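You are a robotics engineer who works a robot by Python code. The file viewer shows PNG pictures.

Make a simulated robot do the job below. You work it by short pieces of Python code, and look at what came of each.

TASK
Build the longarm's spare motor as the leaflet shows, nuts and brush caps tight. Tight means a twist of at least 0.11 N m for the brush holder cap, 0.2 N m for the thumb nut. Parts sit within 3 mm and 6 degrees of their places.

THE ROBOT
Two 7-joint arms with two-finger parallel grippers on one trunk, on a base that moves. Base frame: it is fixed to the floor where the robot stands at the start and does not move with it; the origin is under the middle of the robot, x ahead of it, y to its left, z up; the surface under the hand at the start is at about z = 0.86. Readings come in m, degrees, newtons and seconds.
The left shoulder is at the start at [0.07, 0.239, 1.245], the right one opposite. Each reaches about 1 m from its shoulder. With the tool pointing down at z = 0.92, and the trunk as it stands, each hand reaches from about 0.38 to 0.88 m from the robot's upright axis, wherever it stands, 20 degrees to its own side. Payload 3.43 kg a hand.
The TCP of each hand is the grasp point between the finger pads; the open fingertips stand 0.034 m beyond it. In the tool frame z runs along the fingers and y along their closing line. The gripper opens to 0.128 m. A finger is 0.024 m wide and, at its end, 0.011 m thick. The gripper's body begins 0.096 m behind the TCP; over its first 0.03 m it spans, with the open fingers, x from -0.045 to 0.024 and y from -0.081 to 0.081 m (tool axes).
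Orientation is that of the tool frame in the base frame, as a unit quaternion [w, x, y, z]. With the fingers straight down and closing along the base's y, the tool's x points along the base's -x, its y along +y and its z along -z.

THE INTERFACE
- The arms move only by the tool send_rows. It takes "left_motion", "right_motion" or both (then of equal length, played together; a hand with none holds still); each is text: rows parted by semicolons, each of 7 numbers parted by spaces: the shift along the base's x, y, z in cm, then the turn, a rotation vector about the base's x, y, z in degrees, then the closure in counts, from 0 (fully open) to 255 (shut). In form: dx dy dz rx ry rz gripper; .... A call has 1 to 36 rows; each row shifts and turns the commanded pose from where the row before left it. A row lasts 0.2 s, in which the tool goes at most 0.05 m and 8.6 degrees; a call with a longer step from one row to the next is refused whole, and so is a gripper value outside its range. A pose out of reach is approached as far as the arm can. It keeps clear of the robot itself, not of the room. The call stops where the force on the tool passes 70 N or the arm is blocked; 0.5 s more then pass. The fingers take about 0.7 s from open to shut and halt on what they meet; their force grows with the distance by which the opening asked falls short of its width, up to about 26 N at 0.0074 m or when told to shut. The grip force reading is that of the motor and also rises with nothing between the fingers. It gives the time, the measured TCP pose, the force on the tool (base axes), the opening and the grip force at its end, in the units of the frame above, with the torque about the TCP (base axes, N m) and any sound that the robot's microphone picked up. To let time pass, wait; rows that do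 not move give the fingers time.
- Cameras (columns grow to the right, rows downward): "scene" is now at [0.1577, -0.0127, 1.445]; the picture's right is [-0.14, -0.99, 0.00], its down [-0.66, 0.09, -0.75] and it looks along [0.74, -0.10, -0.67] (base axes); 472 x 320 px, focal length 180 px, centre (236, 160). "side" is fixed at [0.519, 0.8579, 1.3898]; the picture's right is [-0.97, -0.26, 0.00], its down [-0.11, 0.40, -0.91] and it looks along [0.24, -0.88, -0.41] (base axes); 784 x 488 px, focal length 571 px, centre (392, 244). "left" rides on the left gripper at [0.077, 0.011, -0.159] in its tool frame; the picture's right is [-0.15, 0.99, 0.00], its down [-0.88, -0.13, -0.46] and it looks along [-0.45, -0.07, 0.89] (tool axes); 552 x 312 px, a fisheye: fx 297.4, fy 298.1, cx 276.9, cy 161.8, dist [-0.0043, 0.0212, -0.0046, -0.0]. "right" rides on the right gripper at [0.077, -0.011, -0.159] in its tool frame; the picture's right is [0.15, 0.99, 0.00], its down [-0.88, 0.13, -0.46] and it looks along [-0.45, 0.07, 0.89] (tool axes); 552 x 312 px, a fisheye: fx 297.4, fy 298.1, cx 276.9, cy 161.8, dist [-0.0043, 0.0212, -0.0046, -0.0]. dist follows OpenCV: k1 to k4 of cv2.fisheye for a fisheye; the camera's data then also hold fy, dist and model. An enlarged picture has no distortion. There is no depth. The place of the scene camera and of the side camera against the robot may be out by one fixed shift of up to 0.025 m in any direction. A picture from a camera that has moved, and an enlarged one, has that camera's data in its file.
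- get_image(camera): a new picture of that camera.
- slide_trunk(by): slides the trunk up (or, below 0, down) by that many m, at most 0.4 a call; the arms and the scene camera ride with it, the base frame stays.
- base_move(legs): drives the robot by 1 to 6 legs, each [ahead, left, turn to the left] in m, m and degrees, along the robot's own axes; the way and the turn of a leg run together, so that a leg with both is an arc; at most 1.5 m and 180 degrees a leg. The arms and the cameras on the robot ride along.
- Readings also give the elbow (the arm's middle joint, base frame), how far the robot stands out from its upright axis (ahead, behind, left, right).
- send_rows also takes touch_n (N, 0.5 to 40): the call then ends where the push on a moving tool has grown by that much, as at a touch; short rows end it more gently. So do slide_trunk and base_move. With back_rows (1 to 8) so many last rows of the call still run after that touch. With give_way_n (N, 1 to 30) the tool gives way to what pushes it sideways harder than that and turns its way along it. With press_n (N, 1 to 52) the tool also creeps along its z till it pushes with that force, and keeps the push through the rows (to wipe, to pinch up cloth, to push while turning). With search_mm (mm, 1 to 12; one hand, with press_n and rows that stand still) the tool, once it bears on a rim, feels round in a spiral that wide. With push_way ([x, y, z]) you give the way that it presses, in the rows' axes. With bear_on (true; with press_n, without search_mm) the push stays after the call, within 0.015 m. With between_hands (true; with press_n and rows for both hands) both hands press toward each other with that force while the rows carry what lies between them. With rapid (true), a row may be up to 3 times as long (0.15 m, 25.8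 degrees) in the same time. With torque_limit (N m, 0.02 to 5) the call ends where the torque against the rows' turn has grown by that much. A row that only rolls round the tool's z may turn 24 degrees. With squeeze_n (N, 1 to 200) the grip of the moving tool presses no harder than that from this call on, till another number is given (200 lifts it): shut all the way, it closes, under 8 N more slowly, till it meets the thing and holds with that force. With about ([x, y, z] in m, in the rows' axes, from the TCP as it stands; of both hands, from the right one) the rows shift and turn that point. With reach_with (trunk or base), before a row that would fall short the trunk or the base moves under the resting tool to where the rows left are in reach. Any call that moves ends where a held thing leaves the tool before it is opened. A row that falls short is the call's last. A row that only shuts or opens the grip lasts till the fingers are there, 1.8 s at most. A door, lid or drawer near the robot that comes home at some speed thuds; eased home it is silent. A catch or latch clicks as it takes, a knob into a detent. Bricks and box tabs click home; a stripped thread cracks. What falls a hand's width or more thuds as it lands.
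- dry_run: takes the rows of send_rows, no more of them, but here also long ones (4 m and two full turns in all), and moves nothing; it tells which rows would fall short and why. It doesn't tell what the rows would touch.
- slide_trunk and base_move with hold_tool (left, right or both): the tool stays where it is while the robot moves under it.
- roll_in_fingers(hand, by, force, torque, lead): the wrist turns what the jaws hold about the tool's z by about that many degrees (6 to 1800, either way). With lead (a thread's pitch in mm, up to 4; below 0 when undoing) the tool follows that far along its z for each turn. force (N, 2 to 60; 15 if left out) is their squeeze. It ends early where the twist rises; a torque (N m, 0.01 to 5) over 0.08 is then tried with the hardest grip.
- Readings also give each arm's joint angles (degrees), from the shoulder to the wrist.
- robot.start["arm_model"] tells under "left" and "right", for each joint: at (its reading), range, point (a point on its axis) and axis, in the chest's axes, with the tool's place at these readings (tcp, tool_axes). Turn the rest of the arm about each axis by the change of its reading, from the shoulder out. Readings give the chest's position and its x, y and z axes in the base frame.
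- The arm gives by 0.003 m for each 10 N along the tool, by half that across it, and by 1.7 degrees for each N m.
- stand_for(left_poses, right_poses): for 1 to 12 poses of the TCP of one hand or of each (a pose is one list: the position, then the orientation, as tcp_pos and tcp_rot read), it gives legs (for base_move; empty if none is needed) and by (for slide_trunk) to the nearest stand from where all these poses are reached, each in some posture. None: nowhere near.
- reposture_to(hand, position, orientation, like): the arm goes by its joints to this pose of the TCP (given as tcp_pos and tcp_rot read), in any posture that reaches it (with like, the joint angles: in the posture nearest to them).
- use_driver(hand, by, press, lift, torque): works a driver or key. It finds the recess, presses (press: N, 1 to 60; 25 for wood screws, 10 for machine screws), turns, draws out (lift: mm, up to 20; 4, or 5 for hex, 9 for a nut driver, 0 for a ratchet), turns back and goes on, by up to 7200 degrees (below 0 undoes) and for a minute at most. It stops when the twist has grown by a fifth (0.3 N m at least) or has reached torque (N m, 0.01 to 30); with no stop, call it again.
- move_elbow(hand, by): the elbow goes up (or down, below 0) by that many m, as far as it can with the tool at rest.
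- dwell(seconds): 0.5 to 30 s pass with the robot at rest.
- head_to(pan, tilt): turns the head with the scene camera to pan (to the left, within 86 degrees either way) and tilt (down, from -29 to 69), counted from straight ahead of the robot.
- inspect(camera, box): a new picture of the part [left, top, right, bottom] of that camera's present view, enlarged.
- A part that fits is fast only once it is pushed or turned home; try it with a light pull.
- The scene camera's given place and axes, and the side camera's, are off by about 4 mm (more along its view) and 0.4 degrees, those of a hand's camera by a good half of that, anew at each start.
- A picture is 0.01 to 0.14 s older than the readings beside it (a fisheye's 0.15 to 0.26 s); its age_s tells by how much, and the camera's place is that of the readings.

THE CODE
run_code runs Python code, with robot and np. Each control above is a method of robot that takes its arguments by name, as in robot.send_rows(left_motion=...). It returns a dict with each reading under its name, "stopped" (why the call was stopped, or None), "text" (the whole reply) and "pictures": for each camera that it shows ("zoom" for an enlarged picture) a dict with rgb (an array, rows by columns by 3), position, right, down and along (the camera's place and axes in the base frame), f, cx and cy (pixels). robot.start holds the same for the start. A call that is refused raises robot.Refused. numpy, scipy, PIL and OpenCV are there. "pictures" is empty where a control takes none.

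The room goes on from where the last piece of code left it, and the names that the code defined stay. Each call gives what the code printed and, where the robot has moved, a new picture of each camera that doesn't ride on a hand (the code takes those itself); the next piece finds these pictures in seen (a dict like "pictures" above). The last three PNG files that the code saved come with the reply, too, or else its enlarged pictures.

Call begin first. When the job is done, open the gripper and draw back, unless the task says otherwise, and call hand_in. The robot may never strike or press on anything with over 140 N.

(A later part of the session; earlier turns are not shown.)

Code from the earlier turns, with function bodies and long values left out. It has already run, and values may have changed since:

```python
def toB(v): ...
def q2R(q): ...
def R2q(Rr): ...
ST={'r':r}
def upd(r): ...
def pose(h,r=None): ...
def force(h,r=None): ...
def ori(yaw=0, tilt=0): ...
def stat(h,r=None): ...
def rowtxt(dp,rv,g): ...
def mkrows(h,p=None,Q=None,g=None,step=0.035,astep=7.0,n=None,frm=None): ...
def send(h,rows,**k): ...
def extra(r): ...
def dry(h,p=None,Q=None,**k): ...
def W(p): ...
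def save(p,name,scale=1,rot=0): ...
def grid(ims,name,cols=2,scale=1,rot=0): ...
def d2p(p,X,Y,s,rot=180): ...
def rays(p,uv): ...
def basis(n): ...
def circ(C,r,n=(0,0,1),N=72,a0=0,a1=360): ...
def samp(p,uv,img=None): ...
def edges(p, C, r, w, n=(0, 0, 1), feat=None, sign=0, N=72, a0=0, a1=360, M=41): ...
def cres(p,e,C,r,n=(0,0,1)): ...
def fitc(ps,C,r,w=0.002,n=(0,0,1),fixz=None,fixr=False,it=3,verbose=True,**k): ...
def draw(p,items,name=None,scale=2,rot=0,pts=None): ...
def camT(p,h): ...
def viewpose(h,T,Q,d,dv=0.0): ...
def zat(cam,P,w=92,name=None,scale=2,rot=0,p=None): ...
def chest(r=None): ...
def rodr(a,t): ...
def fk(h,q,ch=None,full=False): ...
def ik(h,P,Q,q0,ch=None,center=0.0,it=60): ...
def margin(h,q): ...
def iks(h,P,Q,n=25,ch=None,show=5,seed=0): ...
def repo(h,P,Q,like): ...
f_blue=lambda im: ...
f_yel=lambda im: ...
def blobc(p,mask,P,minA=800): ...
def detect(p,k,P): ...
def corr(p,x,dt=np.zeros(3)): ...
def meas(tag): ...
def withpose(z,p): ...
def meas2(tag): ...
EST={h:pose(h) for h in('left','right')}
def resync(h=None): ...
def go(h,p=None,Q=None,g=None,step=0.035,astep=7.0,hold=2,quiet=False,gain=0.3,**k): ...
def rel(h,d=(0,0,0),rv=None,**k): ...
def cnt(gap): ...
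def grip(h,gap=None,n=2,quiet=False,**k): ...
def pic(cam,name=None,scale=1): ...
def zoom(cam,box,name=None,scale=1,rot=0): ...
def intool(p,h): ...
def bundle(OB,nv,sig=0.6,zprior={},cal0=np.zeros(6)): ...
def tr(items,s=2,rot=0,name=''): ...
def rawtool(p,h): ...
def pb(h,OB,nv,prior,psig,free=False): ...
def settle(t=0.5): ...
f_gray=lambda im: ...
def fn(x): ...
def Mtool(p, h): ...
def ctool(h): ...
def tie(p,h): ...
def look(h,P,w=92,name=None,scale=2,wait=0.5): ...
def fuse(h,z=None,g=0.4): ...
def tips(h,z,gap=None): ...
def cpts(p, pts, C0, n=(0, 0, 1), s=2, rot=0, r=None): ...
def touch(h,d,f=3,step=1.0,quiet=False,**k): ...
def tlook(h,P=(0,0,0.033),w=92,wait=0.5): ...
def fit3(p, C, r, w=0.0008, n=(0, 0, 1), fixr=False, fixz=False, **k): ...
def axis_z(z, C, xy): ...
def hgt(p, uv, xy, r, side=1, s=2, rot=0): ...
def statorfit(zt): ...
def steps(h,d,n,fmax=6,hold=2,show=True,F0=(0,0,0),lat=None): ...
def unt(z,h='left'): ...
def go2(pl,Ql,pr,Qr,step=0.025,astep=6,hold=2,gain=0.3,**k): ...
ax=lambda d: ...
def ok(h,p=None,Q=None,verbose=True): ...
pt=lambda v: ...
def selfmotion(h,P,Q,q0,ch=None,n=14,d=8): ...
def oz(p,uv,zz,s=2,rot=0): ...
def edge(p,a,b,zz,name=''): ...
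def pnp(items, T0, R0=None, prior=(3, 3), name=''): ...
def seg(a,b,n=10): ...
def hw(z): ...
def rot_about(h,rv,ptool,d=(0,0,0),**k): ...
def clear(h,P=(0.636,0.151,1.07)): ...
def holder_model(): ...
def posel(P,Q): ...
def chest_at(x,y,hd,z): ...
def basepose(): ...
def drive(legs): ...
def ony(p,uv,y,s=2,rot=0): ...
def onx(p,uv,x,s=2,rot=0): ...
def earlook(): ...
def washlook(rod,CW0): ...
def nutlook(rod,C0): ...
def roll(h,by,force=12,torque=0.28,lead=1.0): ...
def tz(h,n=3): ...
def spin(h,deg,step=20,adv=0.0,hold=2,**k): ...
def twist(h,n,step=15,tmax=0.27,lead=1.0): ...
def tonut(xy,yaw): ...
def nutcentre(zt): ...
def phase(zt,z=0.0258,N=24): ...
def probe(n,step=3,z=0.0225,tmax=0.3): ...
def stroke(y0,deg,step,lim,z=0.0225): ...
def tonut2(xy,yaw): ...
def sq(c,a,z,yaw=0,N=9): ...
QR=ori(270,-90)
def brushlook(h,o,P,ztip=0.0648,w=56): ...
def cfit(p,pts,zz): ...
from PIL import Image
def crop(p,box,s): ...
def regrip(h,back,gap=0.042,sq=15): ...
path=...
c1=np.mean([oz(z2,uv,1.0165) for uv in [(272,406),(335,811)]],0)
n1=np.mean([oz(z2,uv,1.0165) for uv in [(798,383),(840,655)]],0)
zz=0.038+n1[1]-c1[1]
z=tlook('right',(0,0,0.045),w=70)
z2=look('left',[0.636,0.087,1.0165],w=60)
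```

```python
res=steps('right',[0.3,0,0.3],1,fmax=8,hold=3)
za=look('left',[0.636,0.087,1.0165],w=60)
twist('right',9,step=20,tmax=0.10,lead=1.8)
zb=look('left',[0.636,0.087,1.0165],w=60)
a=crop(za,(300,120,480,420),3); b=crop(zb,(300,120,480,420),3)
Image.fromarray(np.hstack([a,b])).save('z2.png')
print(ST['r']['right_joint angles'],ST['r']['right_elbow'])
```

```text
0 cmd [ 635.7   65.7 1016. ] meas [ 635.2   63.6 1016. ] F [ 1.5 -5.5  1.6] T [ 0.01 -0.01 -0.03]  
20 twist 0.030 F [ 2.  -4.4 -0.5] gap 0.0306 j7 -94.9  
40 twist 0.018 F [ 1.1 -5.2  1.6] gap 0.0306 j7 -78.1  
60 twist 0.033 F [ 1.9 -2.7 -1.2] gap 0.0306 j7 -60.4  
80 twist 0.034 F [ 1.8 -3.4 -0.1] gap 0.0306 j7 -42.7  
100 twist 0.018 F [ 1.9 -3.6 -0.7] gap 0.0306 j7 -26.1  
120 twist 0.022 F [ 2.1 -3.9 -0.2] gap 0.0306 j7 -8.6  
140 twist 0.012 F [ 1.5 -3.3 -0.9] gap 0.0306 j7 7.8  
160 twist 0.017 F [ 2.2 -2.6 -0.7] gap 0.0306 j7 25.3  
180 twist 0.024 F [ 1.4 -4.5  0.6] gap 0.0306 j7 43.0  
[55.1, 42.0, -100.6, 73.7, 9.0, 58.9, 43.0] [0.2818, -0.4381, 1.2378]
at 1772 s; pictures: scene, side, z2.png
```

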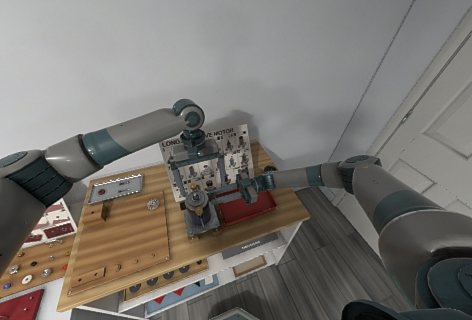

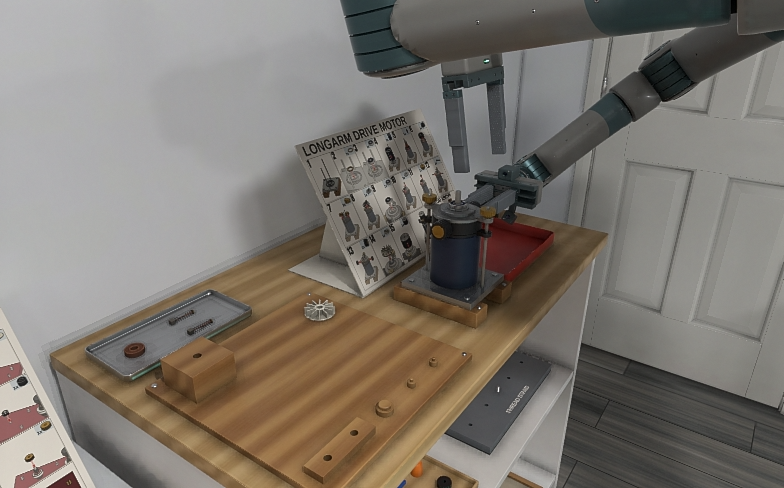

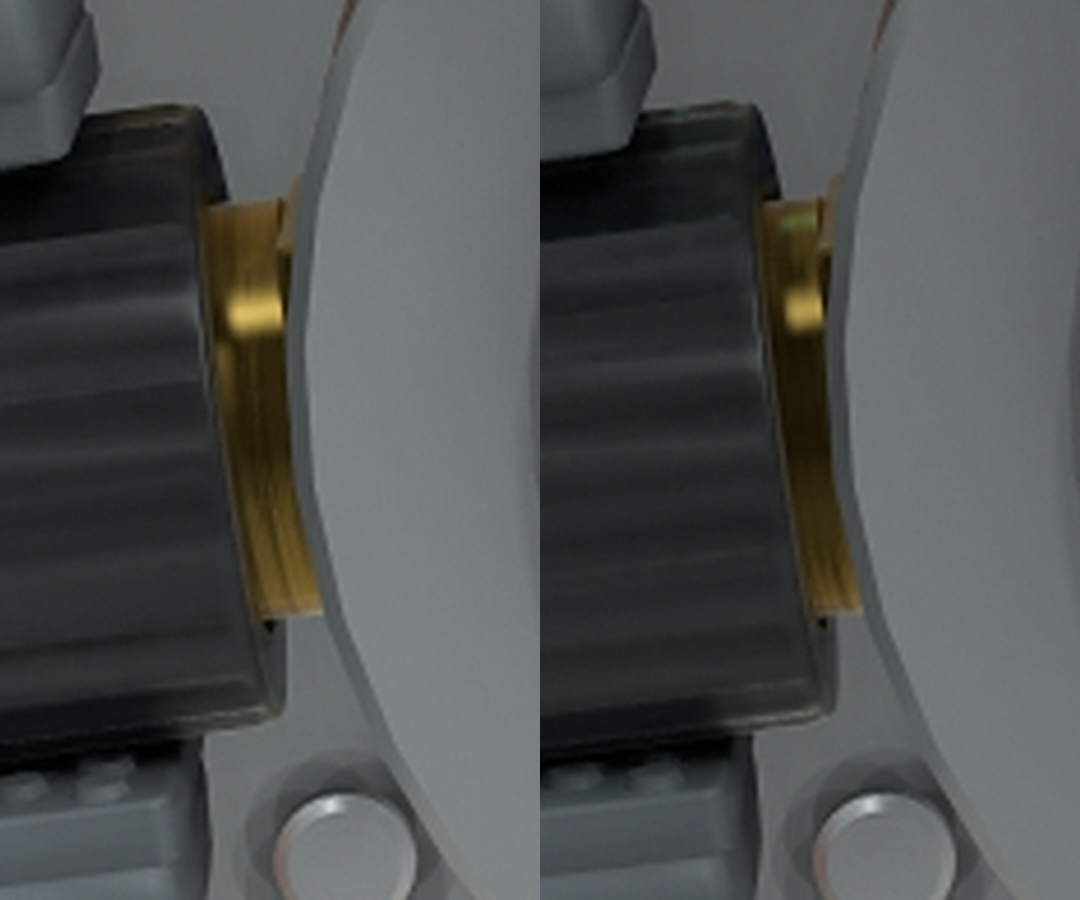

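```python
def stroke(h,sgn,back=180,nstep=9,step=20,tmax=0.09,ret=0.6):
    rel(h,[0,-sgn*1.8,0],gain=0,quiet=True)
    grip(h,0.042,n=4,quiet=True)
    if ret: rel(h,[0,-sgn*ret,0],gain=0,quiet=True)
    spin(h,-back,step=20,adv=0,hold=2)
    grip(h,None,n=5,squeeze_n=15)
    steps(h,[0,sgn*0.8,0],2,fmax=2.0,hold=2)
    twist(h,nstep,step=step,tmax=tmax,lead=1.7)
rel('right',[0.4,0,0],gain=0,quiet=True)
stroke('right',1,ret=0)
za=look('left',[0.636,0.087,1.0165],w=60)
if -tz('right')<0.07:
    stroke('right',1,ret=0)
zb=look('left',[0.636,0.087,1.0165],w=60)
a=crop(za,(300,120,480,420),3); b=crop(zb,(300,120,480,420),3)
Image.fromarray(np.hstack([a,b])).save('z2.png')
```

```text
>> right joints allow a turn about the tool's z of: [330.0, -70.0]
right p=[0.635  0.0641 1.0169] z=[-0.004  1.     0.004] y=[ 1.     0.004 -0.004] F=[ 0.6 -0.6  0.4] T=[-0.02 -0.01 -0.07] gap=0.0305 gf=15.2 stop=None
0 cmd [ 636.1   65.6 1016. ] meas [ 634.9   64.1 1016.9] F [ 0.9 -1.9  0.7] T [ 0.02  0.01 -0.05]  
1 cmd [ 636.1   66.4 1016. ] meas [ 635.1   64.2 1016.8] F [ 0.3 -4.4  2.1] T [ 0.02 -0.02  0.04]  
20 twist 0.029 F [ 0.6 -2.8  1.4] gap 0.0305 j7 -95.0  
40 twist 0.007 F [ 0.2 -3.2  0.4] gap 0.0305 j7 -78.1  
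60 twist 0.017 F [-0.  -3.   0.9] gap 0.0305 j7 -60.3  
80 twist 0.036 F [ 1.5 -5.1  0.1] gap 0.0305 j7 -43.5  
100 twist 0.007 F [ 0.5 -6.2  0.6] gap 0.0305 j7 -26.1  
120 twist 0.034 F [ 1.6 -3.4 -0.3] gap 0.0305 j7 -9.2  
140 twist 0.004 F [ 1.8 -4.7 -0.2] gap 0.0305 j7 8.3  
160 twist 0.020 F [ 0.9 -5.3 -0.1] gap 0.0305 j7 25.3  
180 twist 0.010 F [-1.1 -4.6  0.3] gap 0.0305 j7 42.9  
  >> right joints allow a turn about the tool's z of: [330.0, -70.0]
right p=[0.6353 0.066  1.0158] z=[-0.001  1.     0.004] y=[ 1.     0.001 -0.001] F=[ 0.2 -0.6  0.4] T=[ 0.03 -0.03 -0.07] gap=0.0302 gf=15.6 stop=None
0 cmd [ 636.1   66.2 1016. ] meas [ 635.3   66.  1015.8] F [ 0.6 -1.3  0.4] T [ 0.02 -0.03 -0.05]  
1 cmd [ 636.1   67.  1016. ] meas [ 635.3   66.1 1015.9] F [ 0.2 -2.8  0.9] T [-0.04  0.01  0.02]  
20 twist 0.044 F [-0.5 -5.1  1.7] gap 0.0302 j7 -94.9  
40 twist 0.008 F [-0.1 -3.3 -0.3] gap 0.0302 j7 -78.1  
60 twist 0.002 F [ 0.9 -2.4 -0.1] gap 0.0302 j7 -60.3  
80 twist 0.005 F [ 1.8 -3.5  0.8] gap 0.0302 j7 -43.8  
100 twist 0.001 F [ 1.3 -3.7 -0.2] gap 0.0302 j7 -26.2  
120 twist 0.012 F [ 0.  -3.2  1.2] gap 0.0302 j7 -8.9  
140 twist 0.023 F [ 0.1 -2.9  0.1] gap 0.0302 j7 7.7  
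160 twist 0.033 F [ 0.3 -3.7  1.4] gap 0.0302 j7 25.3  
180 twist 0.038 F [ 0.1 -3.5  1.5] gap 0.0302 j7 42.8
at 1821 s; pictures: scene, side, z2.png
```

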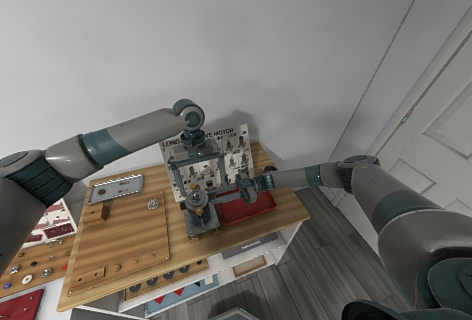

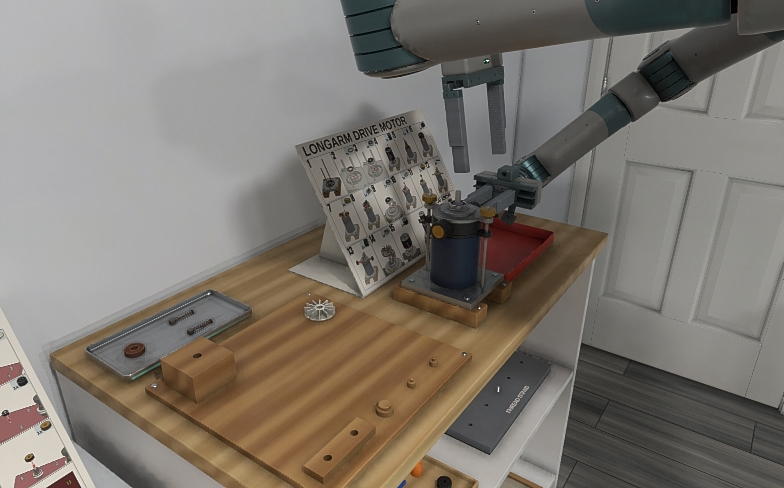

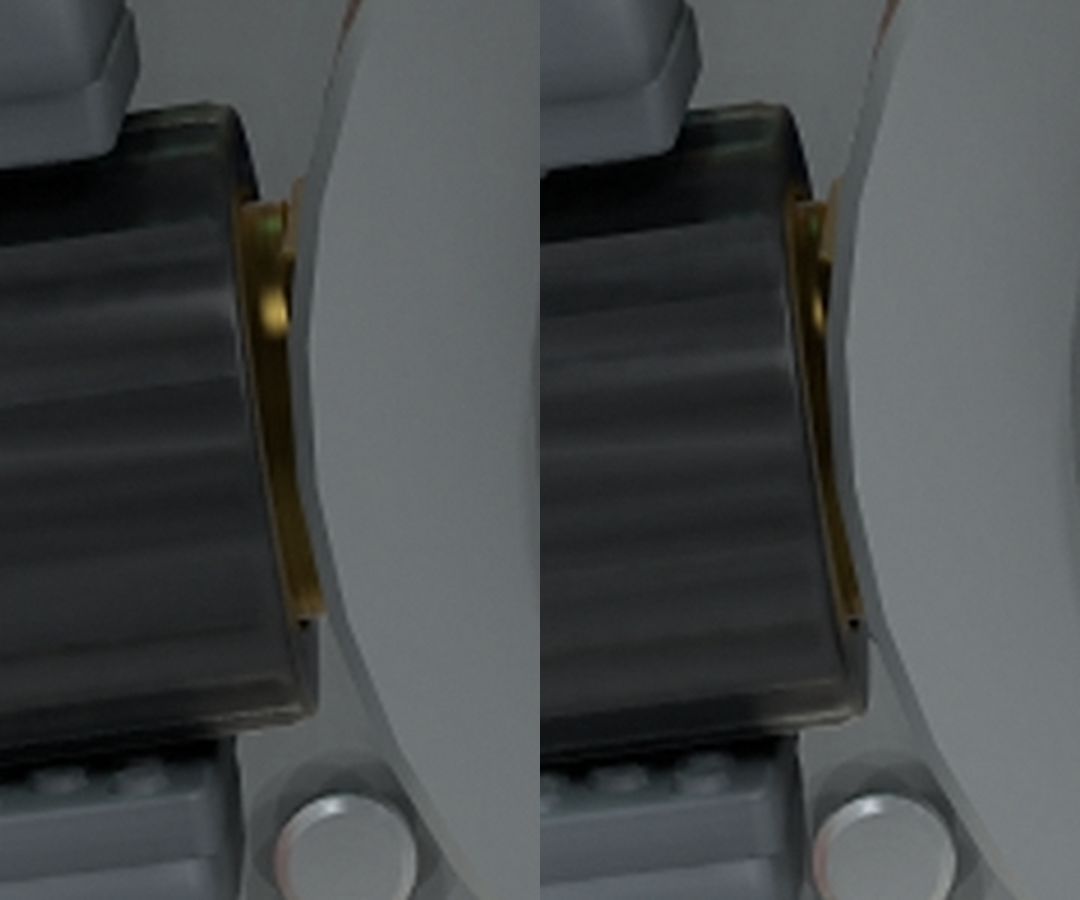

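```python
stroke('right',1,nstep=13,step=15,tmax=0.085,ret=0.5)
zb=look('left',[0.636,0.087,1.0165],w=60)
b=crop(zb,(220,100,480,420),3)
Image.fromarray(b).save('z2.png')
```

```text
>> right joints allow a turn about the tool's z of: [330.0, -70.0]
right p=[0.6357 0.066  1.0161] z=[-0.003  1.     0.008] y=[1.    0.003 0.001] F=[ 0.  -0.4  0.2] T=[0.04 0.01 0.04] gap=0.0303 gf=15.4 stop=None
0 cmd [ 636.1   66.4 1016. ] meas [ 635.5   66.  1016.1] F [ 0.7 -1.1  0.6] T [ 0.   -0.01 -0.01]  
1 cmd [ 636.1   67.2 1016. ] meas [ 635.6   66.1 1016.1] F [ 0.1 -2.7  1.3] T [0.05 0.02 0.03]  
15 twist 0.030 F [ 1.  -3.  -0.2] gap 0.0303 j7 -99.6  
30 twist 0.024 F [ 1.5 -3.2  0. ] gap 0.0303 j7 -86.4  
45 twist 0.009 F [ 1.2 -3.4 -0.2] gap 0.0303 j7 -73.1  
60 twist 0.019 F [ 1.4 -3.4  0.5] gap 0.0303 j7 -60.7  
75 twist 0.012 F [-0.4 -2.5  0. ] gap 0.0303 j7 -47.6  
90 twist 0.044 F [ 0.2 -5.1  0.4] gap 0.0303 j7 -34.8  
105 twist 0.013 F [ 0.1 -5.   0.9] gap 0.0303 j7 -21.5  
120 twist 0.016 F [ 1.2 -3.5  0.6] gap 0.0303 j7 -9.3  
135 twist 0.018 F [ 0.4 -5.6  1.1] gap 0.0303 j7 3.9  
150 twist 0.021 F [ 1.2 -3.5  0.3] gap 0.0303 j7 17.1  
165 twist 0.087 F [-0.1 -4.9  0.7] gap 0.0303 j7 29.0
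at 1849 s; pictures: scene, side, z2.png
```

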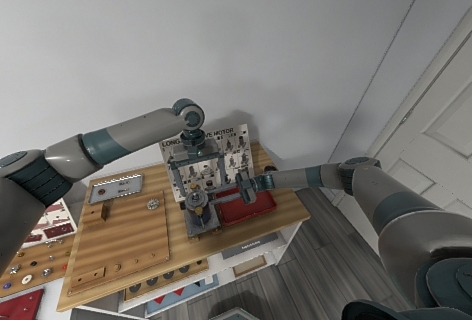

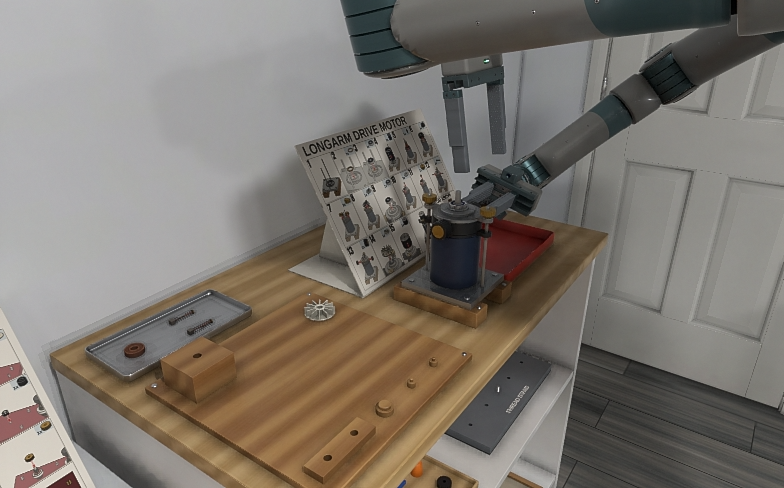

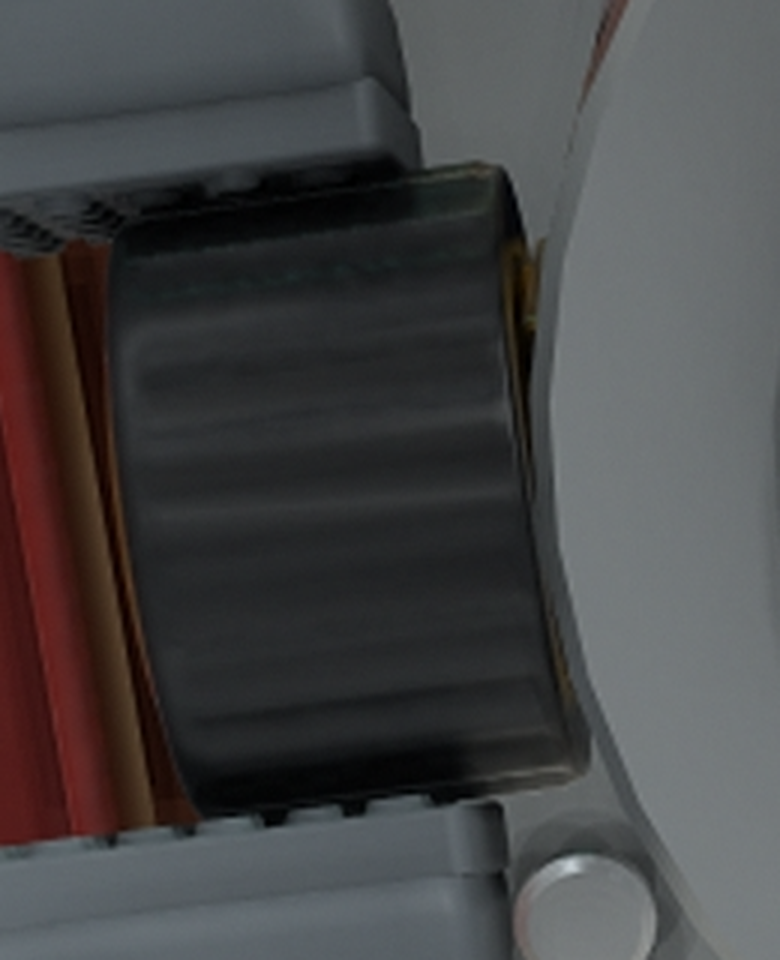

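```python
grip('right',None,n=3,squeeze_n=24)
print(-tz('right'))
twist('right',8,step=4,tmax=0.17,lead=0)
v=[]
for i in range(5):
    r=robot.dwell(seconds=0.5); ST['r']=r; v.append(round(-tz('right'),3))
print(v,np.mean(v))
zb=look('left',[0.636,0.087,1.0165],w=60)
b=crop(zb,(220,100,480,420),3)
Image.fromarray(b).save('z2.png')
```

```text
>> right joints allow a turn about the tool's z of: [160.0, -240.0]
right p=[0.6359 0.0656 1.0163] z=[ 0.007  1.    -0.   ] y=[-0.965  0.007 -0.263] F=[ 0.2 -5.4 -0. ] T=[-0.06 -0.06  0.01] gap=0.03 gf=25.2 stop=None
0.0544641120096682
4 twist 0.129 F [ 0.2 -4.6  0.1] gap 0.03 j7 32.5  
8 twist 0.137 F [-0.1 -4.9 -0. ] gap 0.03 j7 35.8  
12 twist 0.170 F [ 0.9 -2.7  0.5] gap 0.03 j7 39.5  
16 twist 0.176 F [ 0.8 -2.9  0.3] gap 0.03 j7 42.9  
[np.float64(0.204), np.float64(0.193), np.float64(0.194), np.float64(0.193), np.float64(0.194)] 0.1956
at 1864 s; pictures: scene, side, z2.png
```

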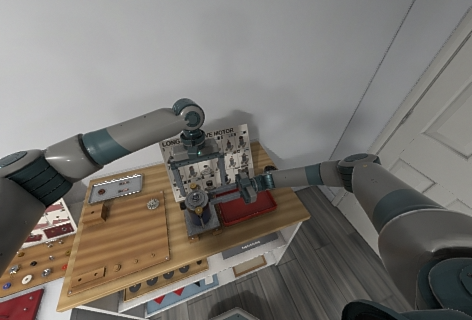

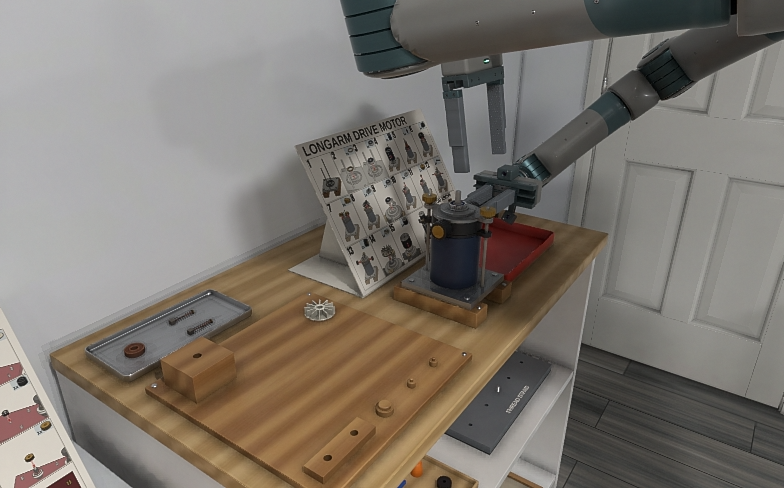

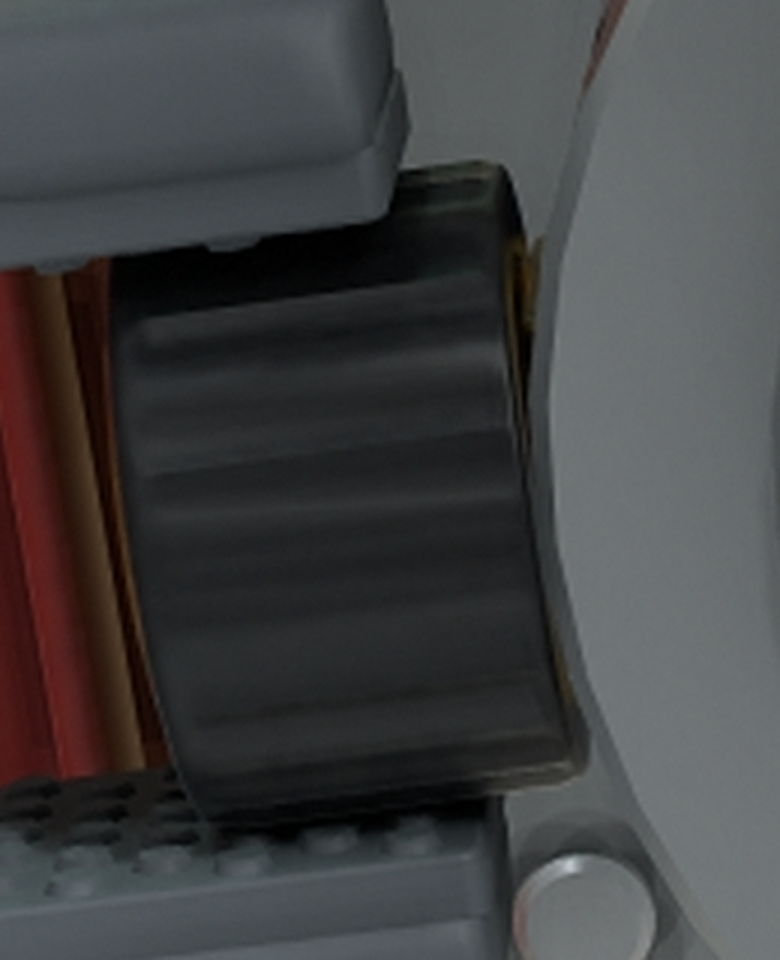

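```python
grip('right',0.046,n=5)
rel('right',[0,-55,0],step=0.012,gain=0)
spin('right',-181,step=20,adv=0,hold=2)
zr=tlook('right',(0,0,0.08),w=110)
save(zr,'z.png',2)
for P,Q in [([0.66,0.30,1.17],ori(0,0)),([0.79,0.348,1.05],ori(0,0))]:
    if not ok('left',P,Q): print('no',P); break
    go('left',P,Q,g=cnt(0.07),quiet=True)
stat('left')
z2=look('left',[0.79,0.348,0.885],w=92)
save(z2,'z2.png',2)
p=zoom('side',[325,215,425,300],'z3.png',1)
```

```text
>> right joints allow a turn about the tool's z of: [150.0, -250.0]
right p=[0.6343 0.0685 1.0154] z=[ 0.008  1.    -0.   ] y=[-1.     0.008  0.019] F=[ 0.1 -0.5  0. ] T=[-0.03  0.02 -0.01] gap=0.0461 gf=0.1 stop=None
  >> right joints allow a turn about the tool's z of: [150.0, -250.0]
right p=[0.6342 0.0144 1.0152] z=[ 0.007  1.    -0.001] y=[-1.     0.007  0.016] F=[-0.2 -0.3 -0.1] T=[0.03 0.02 0.  ] gap=0.0461 gf=0.1 stop=None
     err [-1.9  1.4 -0.8] [-0.07 -0.18 -0.35]
left p=[0.7905 0.3489 1.0508] z=[ 0.002 -0.002 -1.   ] y=[ 0.001  1.    -0.002] F=[ 0.9 -0.1 -0.5] T=[-0.04 -0.01 -0.03] gap=0.0696 gf=0.0 stop=None
at 1875 s; pictures: scene, side, z.png, z2.png, z3.png
```

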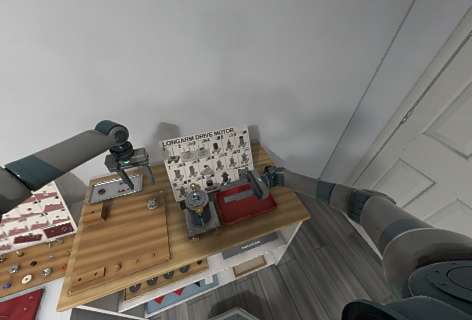

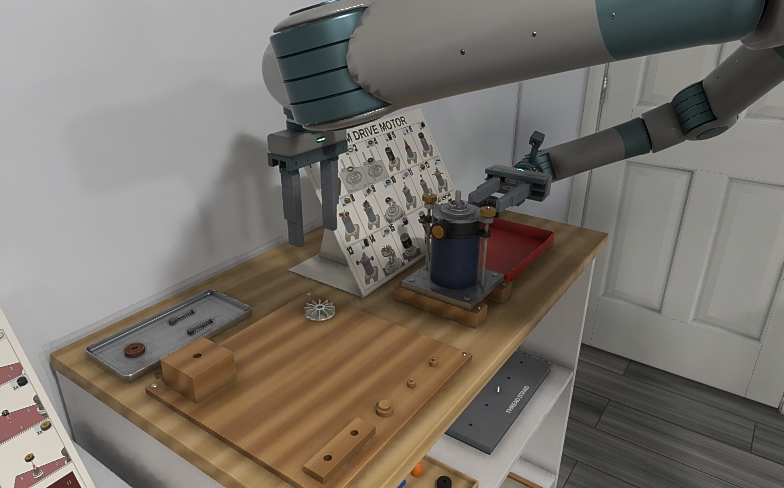

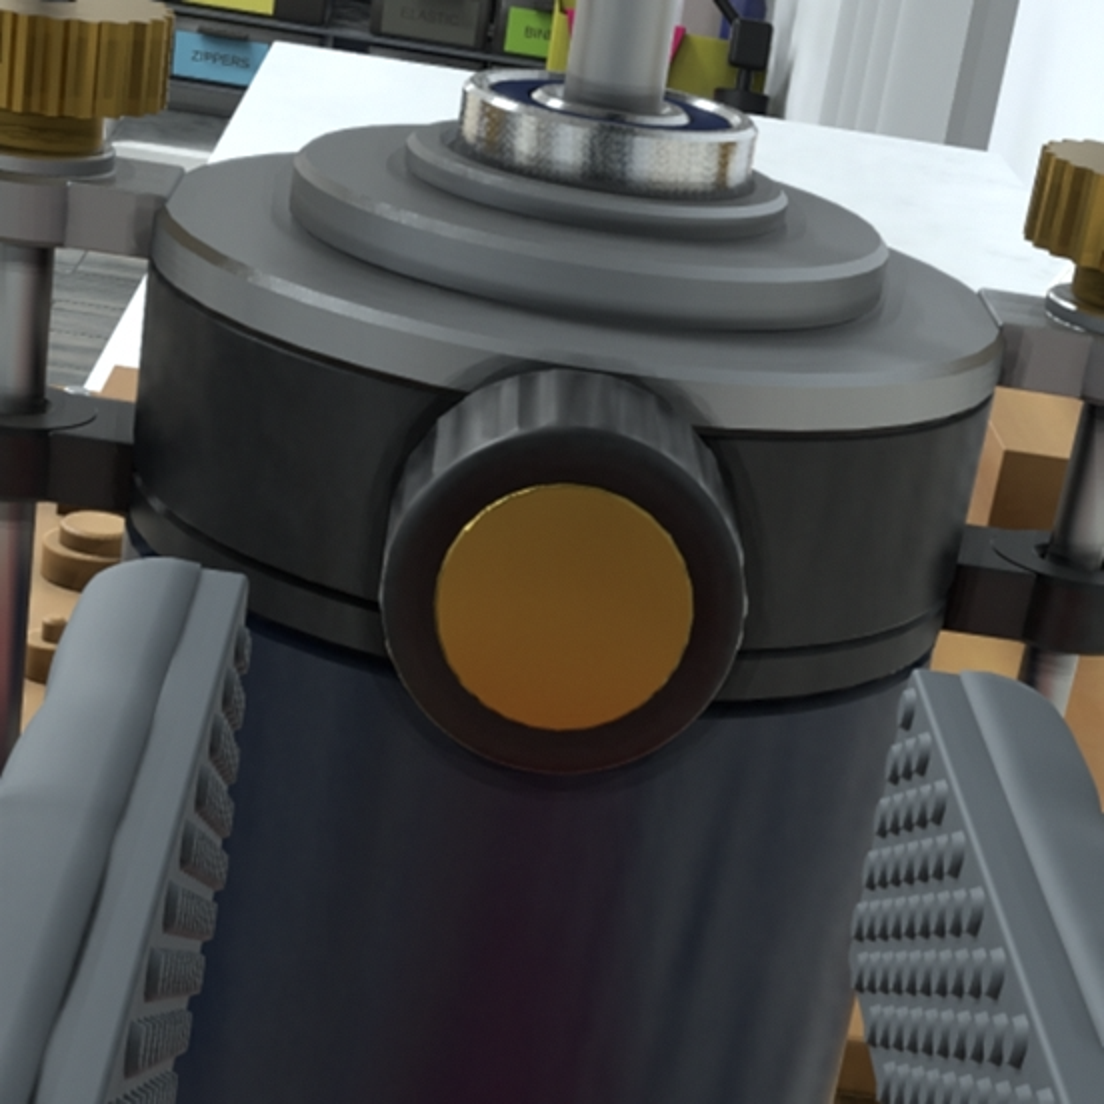

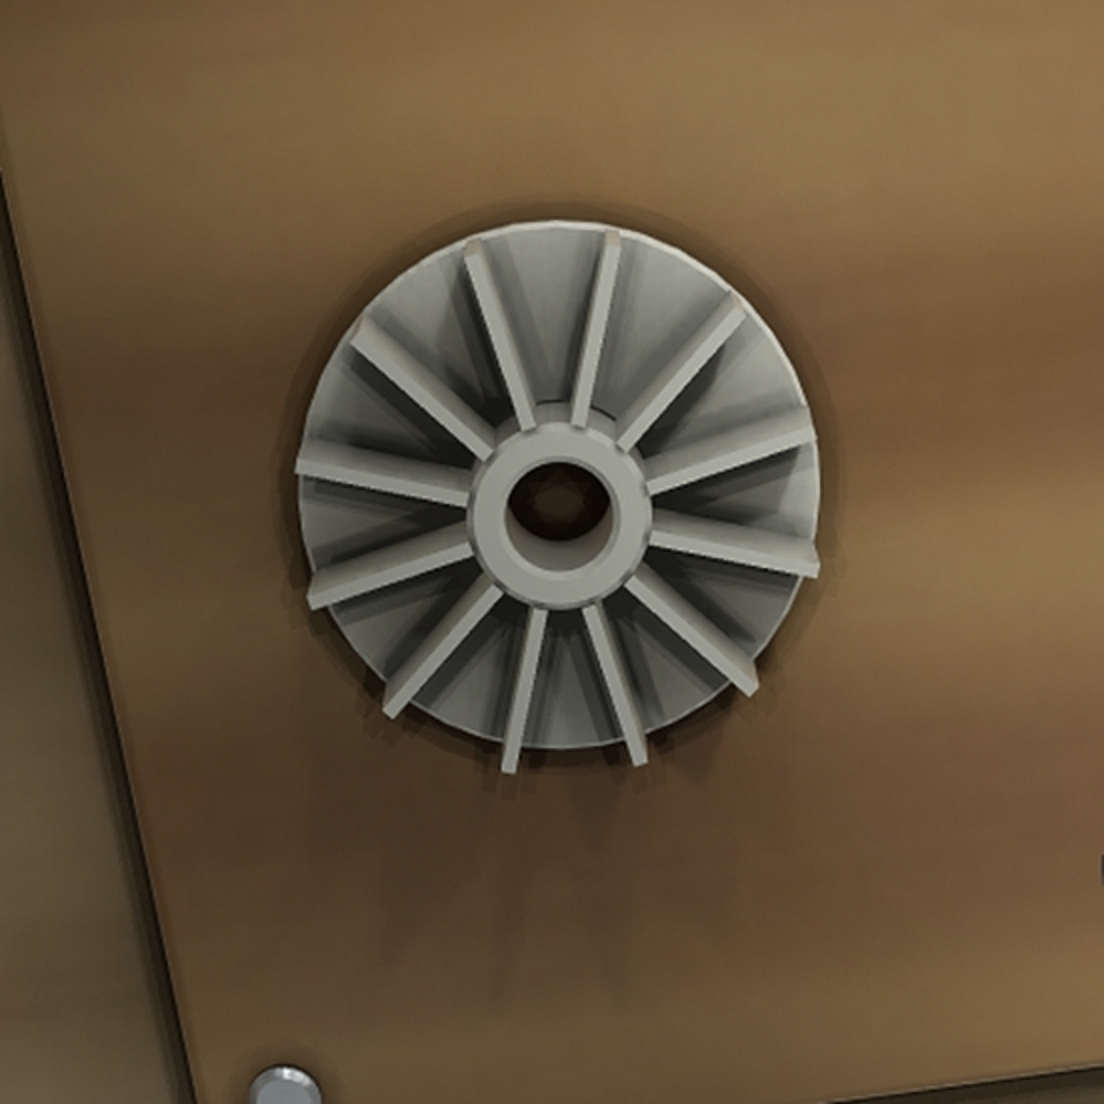

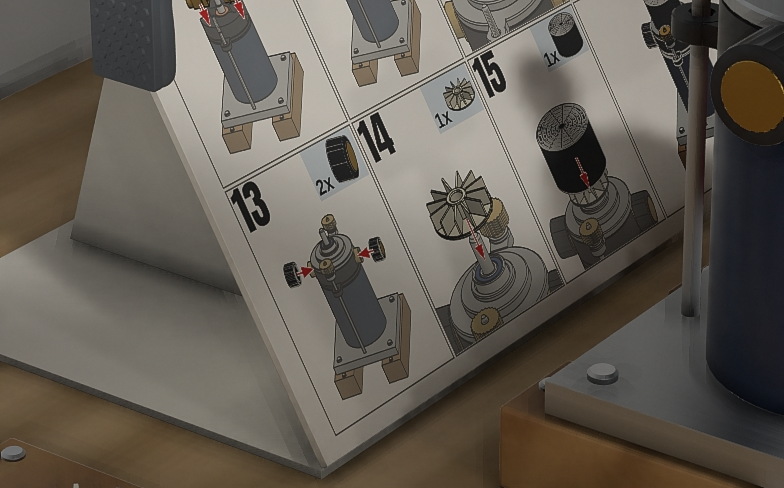

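```python
zhi=z2
a=oz(zhi,(297,465),0.884); b=oz(zhi,(818,570),0.884); c=oz(zhi,(311,604),0.884); d=oz(zhi,(815,432),0.884)
print(a,b,np.degrees(np.arctan2(*(b-a)[[1,0]])),np.linalg.norm(b-a)); print(np.degrees(np.arctan2(*(d-c)[[1,0]])),np.linalg.norm(d-c))
print('hub',oz(zhi,(560,515),0.884),'disc',oz(zhi,(559,484),0.8735))
go('left',[0.79,0.346,0.945],ori(0))
z=look('left',[0.79,0.347,0.88],w=92)
save(z,'z.png',2)
```

```text
[0.7764 0.3251 0.884 ] [0.7939 0.3739 0.884 ] 70.32727339147544 0.051847989637699744
100.39541861242414 0.051903577936452554
hub [0.7849 0.3496 0.884 ] disc [0.7842 0.3496 0.8735]
  >> left joints allow a turn about the tool's z of: [210.0, -130.0]
left p=[0.7902 0.3457 0.9442] z=[-0.002 -0.    -1.   ] y=[ 0.001  1.    -0.   ] F=[ 0.9 -0.2 -0.5] T=[-0.01  0.02  0.03] gap=0.0696 gf=0.1 stop=None
     err [ 0.2 -0.3 -0.8] [-0.02  0.11 -0.04]
at 1877 s; pictures: scene, side, z.png
```

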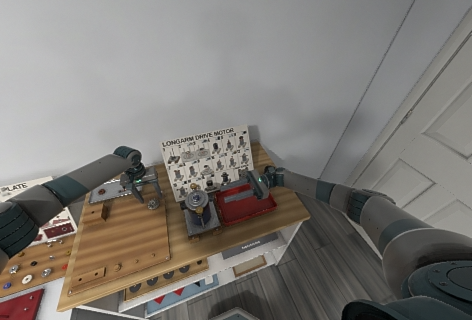

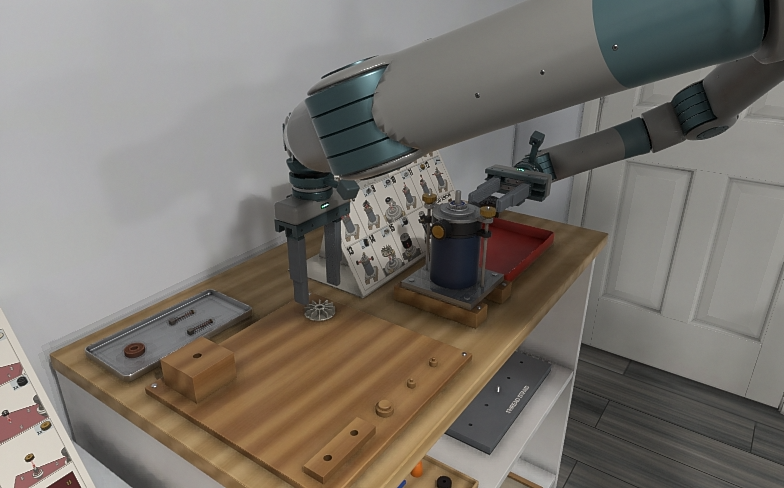

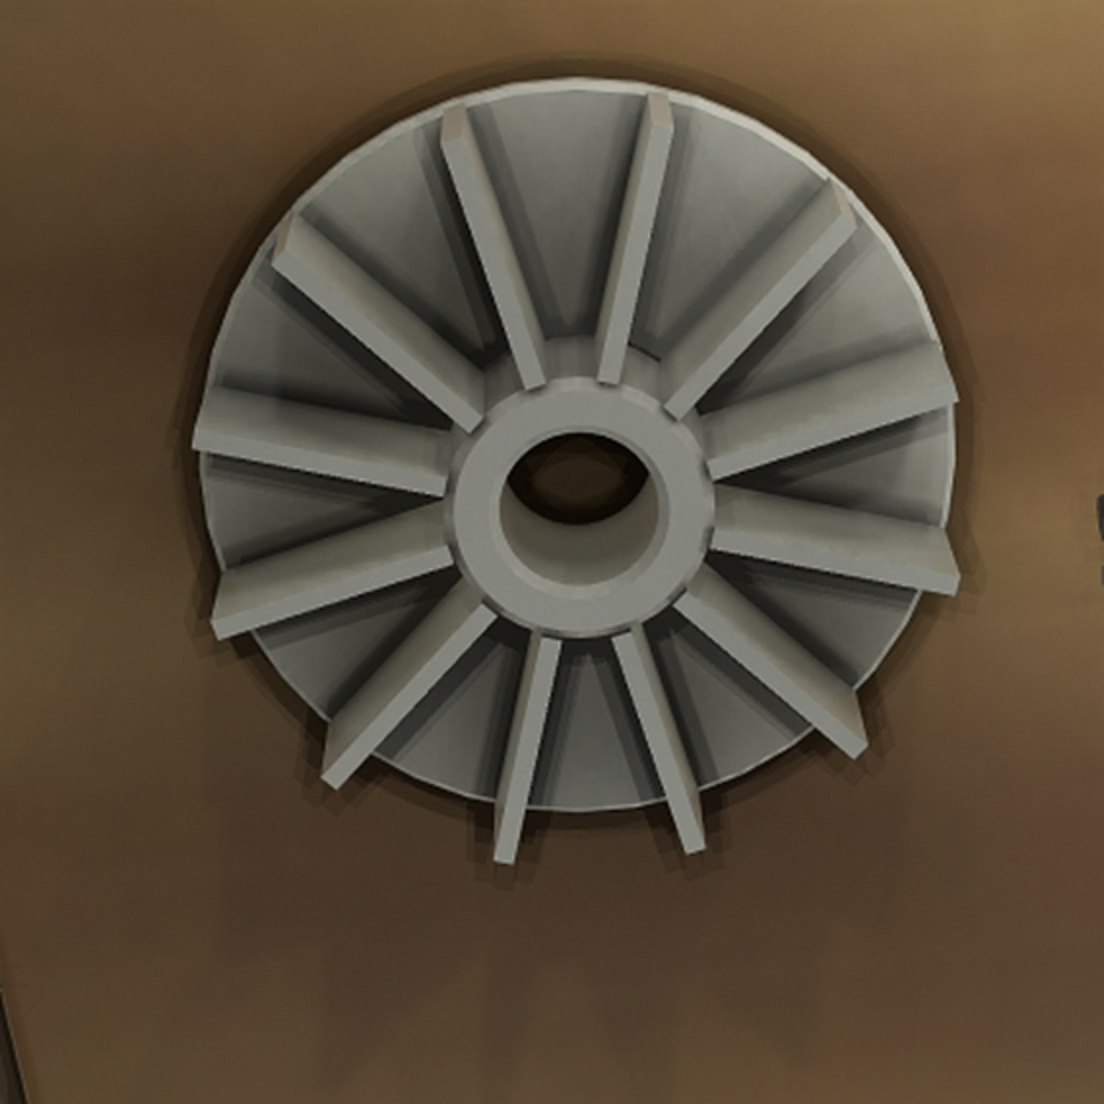

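```python
print('disc top',cfit(z,[(200,455),(225,310),(300,190),(420,115),(580,88),(750,125),(880,230),(950,400),(900,630),(760,765),(580,808),(420,770),(270,650)],0.8735))
for zz in (0.882,0.884,0.886):
    print(zz,'hole',cfit(z,[(500,510),(522,456),(578,432),(635,453),(658,507),(637,563),(580,585),(523,563)],zz),'blades',cfit(z,[(194,439),(216,630),(330,785),(504,863),(695,852),(862,751),(958,585),(955,392),(852,222),(663,127),(452,141),(279,259)],zz))
```

```text
disc top (array([0.7851, 0.3498]), np.float64(0.0521))
0.882 hole (array([0.7857, 0.3498]), np.float64(0.0107)) blades (array([0.786 , 0.3498]), np.float64(0.0526))
0.884 hole (array([0.785 , 0.3499]), np.float64(0.0107)) blades (array([0.7853, 0.3498]), np.float64(0.0521))
0.886 hole (array([0.7844, 0.3499]), np.float64(0.0106)) blades (array([0.7846, 0.3499]), np.float64(0.0516))
at 1877 s; pictures: none, as the robot has not moved
```

```python
go('left',[0.7851,0.3498,0.925],ori(10.4),step=0.01)
z=tlook('left',(0,0,0.041),w=92)
def bright(rgb): return rgb.astype(float)[...,2]
C,r_,_=fitc([z],[0,0,0.041],0.00535,w=0.002,fixz=0.041,feat=f_gray,sign=1)
C2,r2,_=fitc([z],[0,0,0.0515],0.026,w=0.003,fixz=0.0515,feat=f_blue,sign=-1) 
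draw(z,[circ([0,0,0.041],0.00535),circ([0,0,0.0515],0.026)],'z.png')
```

```text
>> left joints allow a turn about the tool's z of: [220.0, -120.0]
left p=[0.7851 0.3504 0.9239] z=[ 0.002  0.001 -1.   ] y=[-0.178  0.984  0.   ] F=[ 0.3 -0.1 -0. ] T=[ 0.    0.   -0.03] gap=0.0696 gf=0.0 stop=None
     err [ 0.   0.6 -1.1] [ 0.03 -0.11 -0.16]
circle [0.0002 0.0002 0.041 ] dia 10.64 mad 0.01 n 75
circle [0.0001 0.0002 0.0515] dia 52.69 mad 0.042 n 65
at 1878 s; pictures: scene, side, z.png
```

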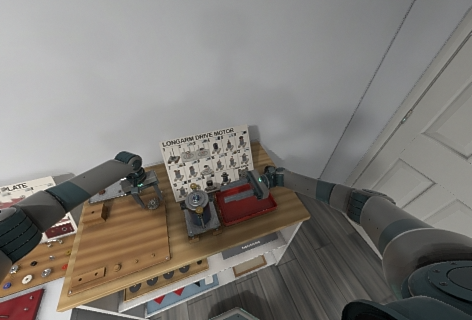

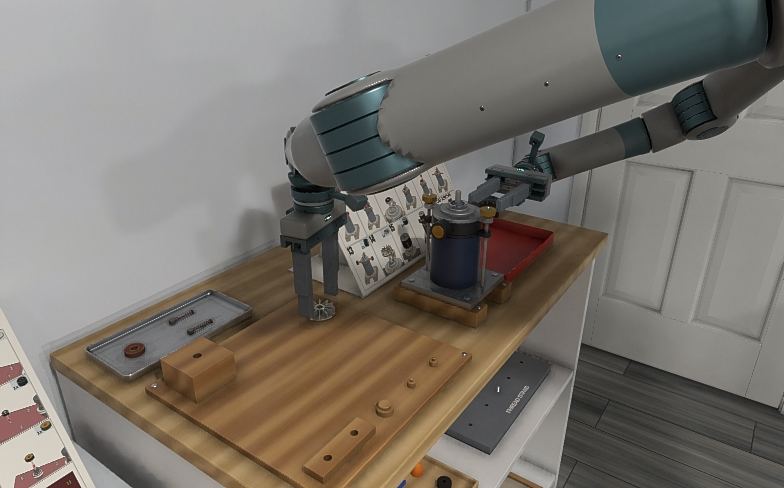

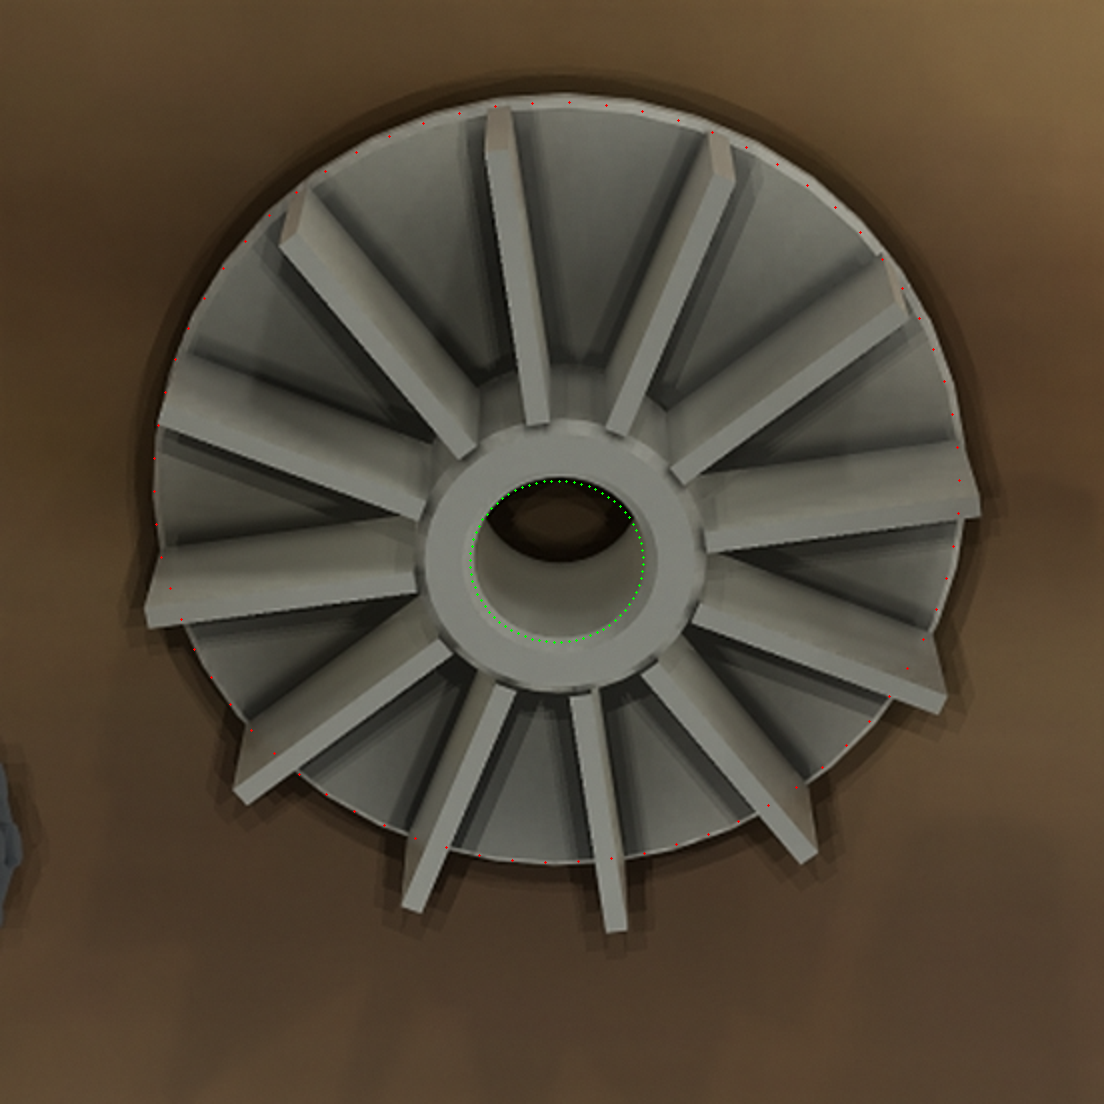

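```python
rel('left',[0,0,-12],step=0.006,gain=0,quiet=True)
res=steps('left',[0,0,-1.4],4,fmax=2)
grip('left',None,n=6,squeeze_n=14)
steps('left',[0,0,4],2,fmax=4)
rel('left',[0,0,30],step=0.01,gain=0)
z=tlook('left',(0,0,0.026),w=92)
C,r_,_=fitc([z],[0,0,0.0235],0.0053,w=0.002,fixz=0.0235,feat=f_gray,sign=1)
draw(z,[circ([0,0,0.0235],0.0053),circ([0,0,0.034],0.026)],'z.png')
```

```text
0 cmd [785.1 350.  911.3] meas [784.5 348.4 910.9] F [ 0.4 -0.1 -0.2] T [-0.   -0.02  0.  ]  
1 cmd [785.1 350.  909.9] meas [784.4 348.4 909.5] F [ 0.  -0.1 -0. ] T [-0.   -0.02 -0.01]  
2 cmd [785.1 350.  908.5] meas [786.4 349.3 908.3] F [ 0.2 -0.   0.1] T [0.   0.   0.01]  
3 cmd [785.1 350.  907.1] meas [785.3 349.3 907.1] F [0.2 0.2 0.1] T [-0.02 -0.02  0.02]  
  >> left joints allow a turn about the tool's z of: [220.0, -130.0]
left p=[0.7864 0.3499 0.9081] z=[-0.002 -0.001 -1.   ] y=[-0.18   0.984 -0.   ] F=[-0.2  0.   0.2] T=[-0.01 -0.01  0.02] gap=0.0513 gf=12.4 stop=None
0 cmd [785.1 350.  911.1] meas [785.7 348.2 911.1] F [ 0.2  0.4 -0.2] T [ 0.01 -0.01 -0.02]  
1 cmd [785.1 350.  915.1] meas [785.1 350.  915.4] F [-0.5 -0.6  0.2] T [-0.03 -0.01 -0.03]  
  >> left joints allow a turn about the tool's z of: [220.0, -120.0]
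left p=[0.7864 0.3477 0.947 ] z=[-0.002 -0.001 -1.   ] y=[-0.18   0.984 -0.   ] F=[ 0.3 -0.   0.3] T=[-0.   -0.02  0.  ] gap=0.0513 gf=12.1 stop=None
     err [ 1.3 -2.2  1.9] [-0.04  0.14  0.01]
circle [-0.0006  0.0003  0.0235] dia 11.26 mad 0.119 n 76
at 1888 s; pictures: scene, side, z.png
```

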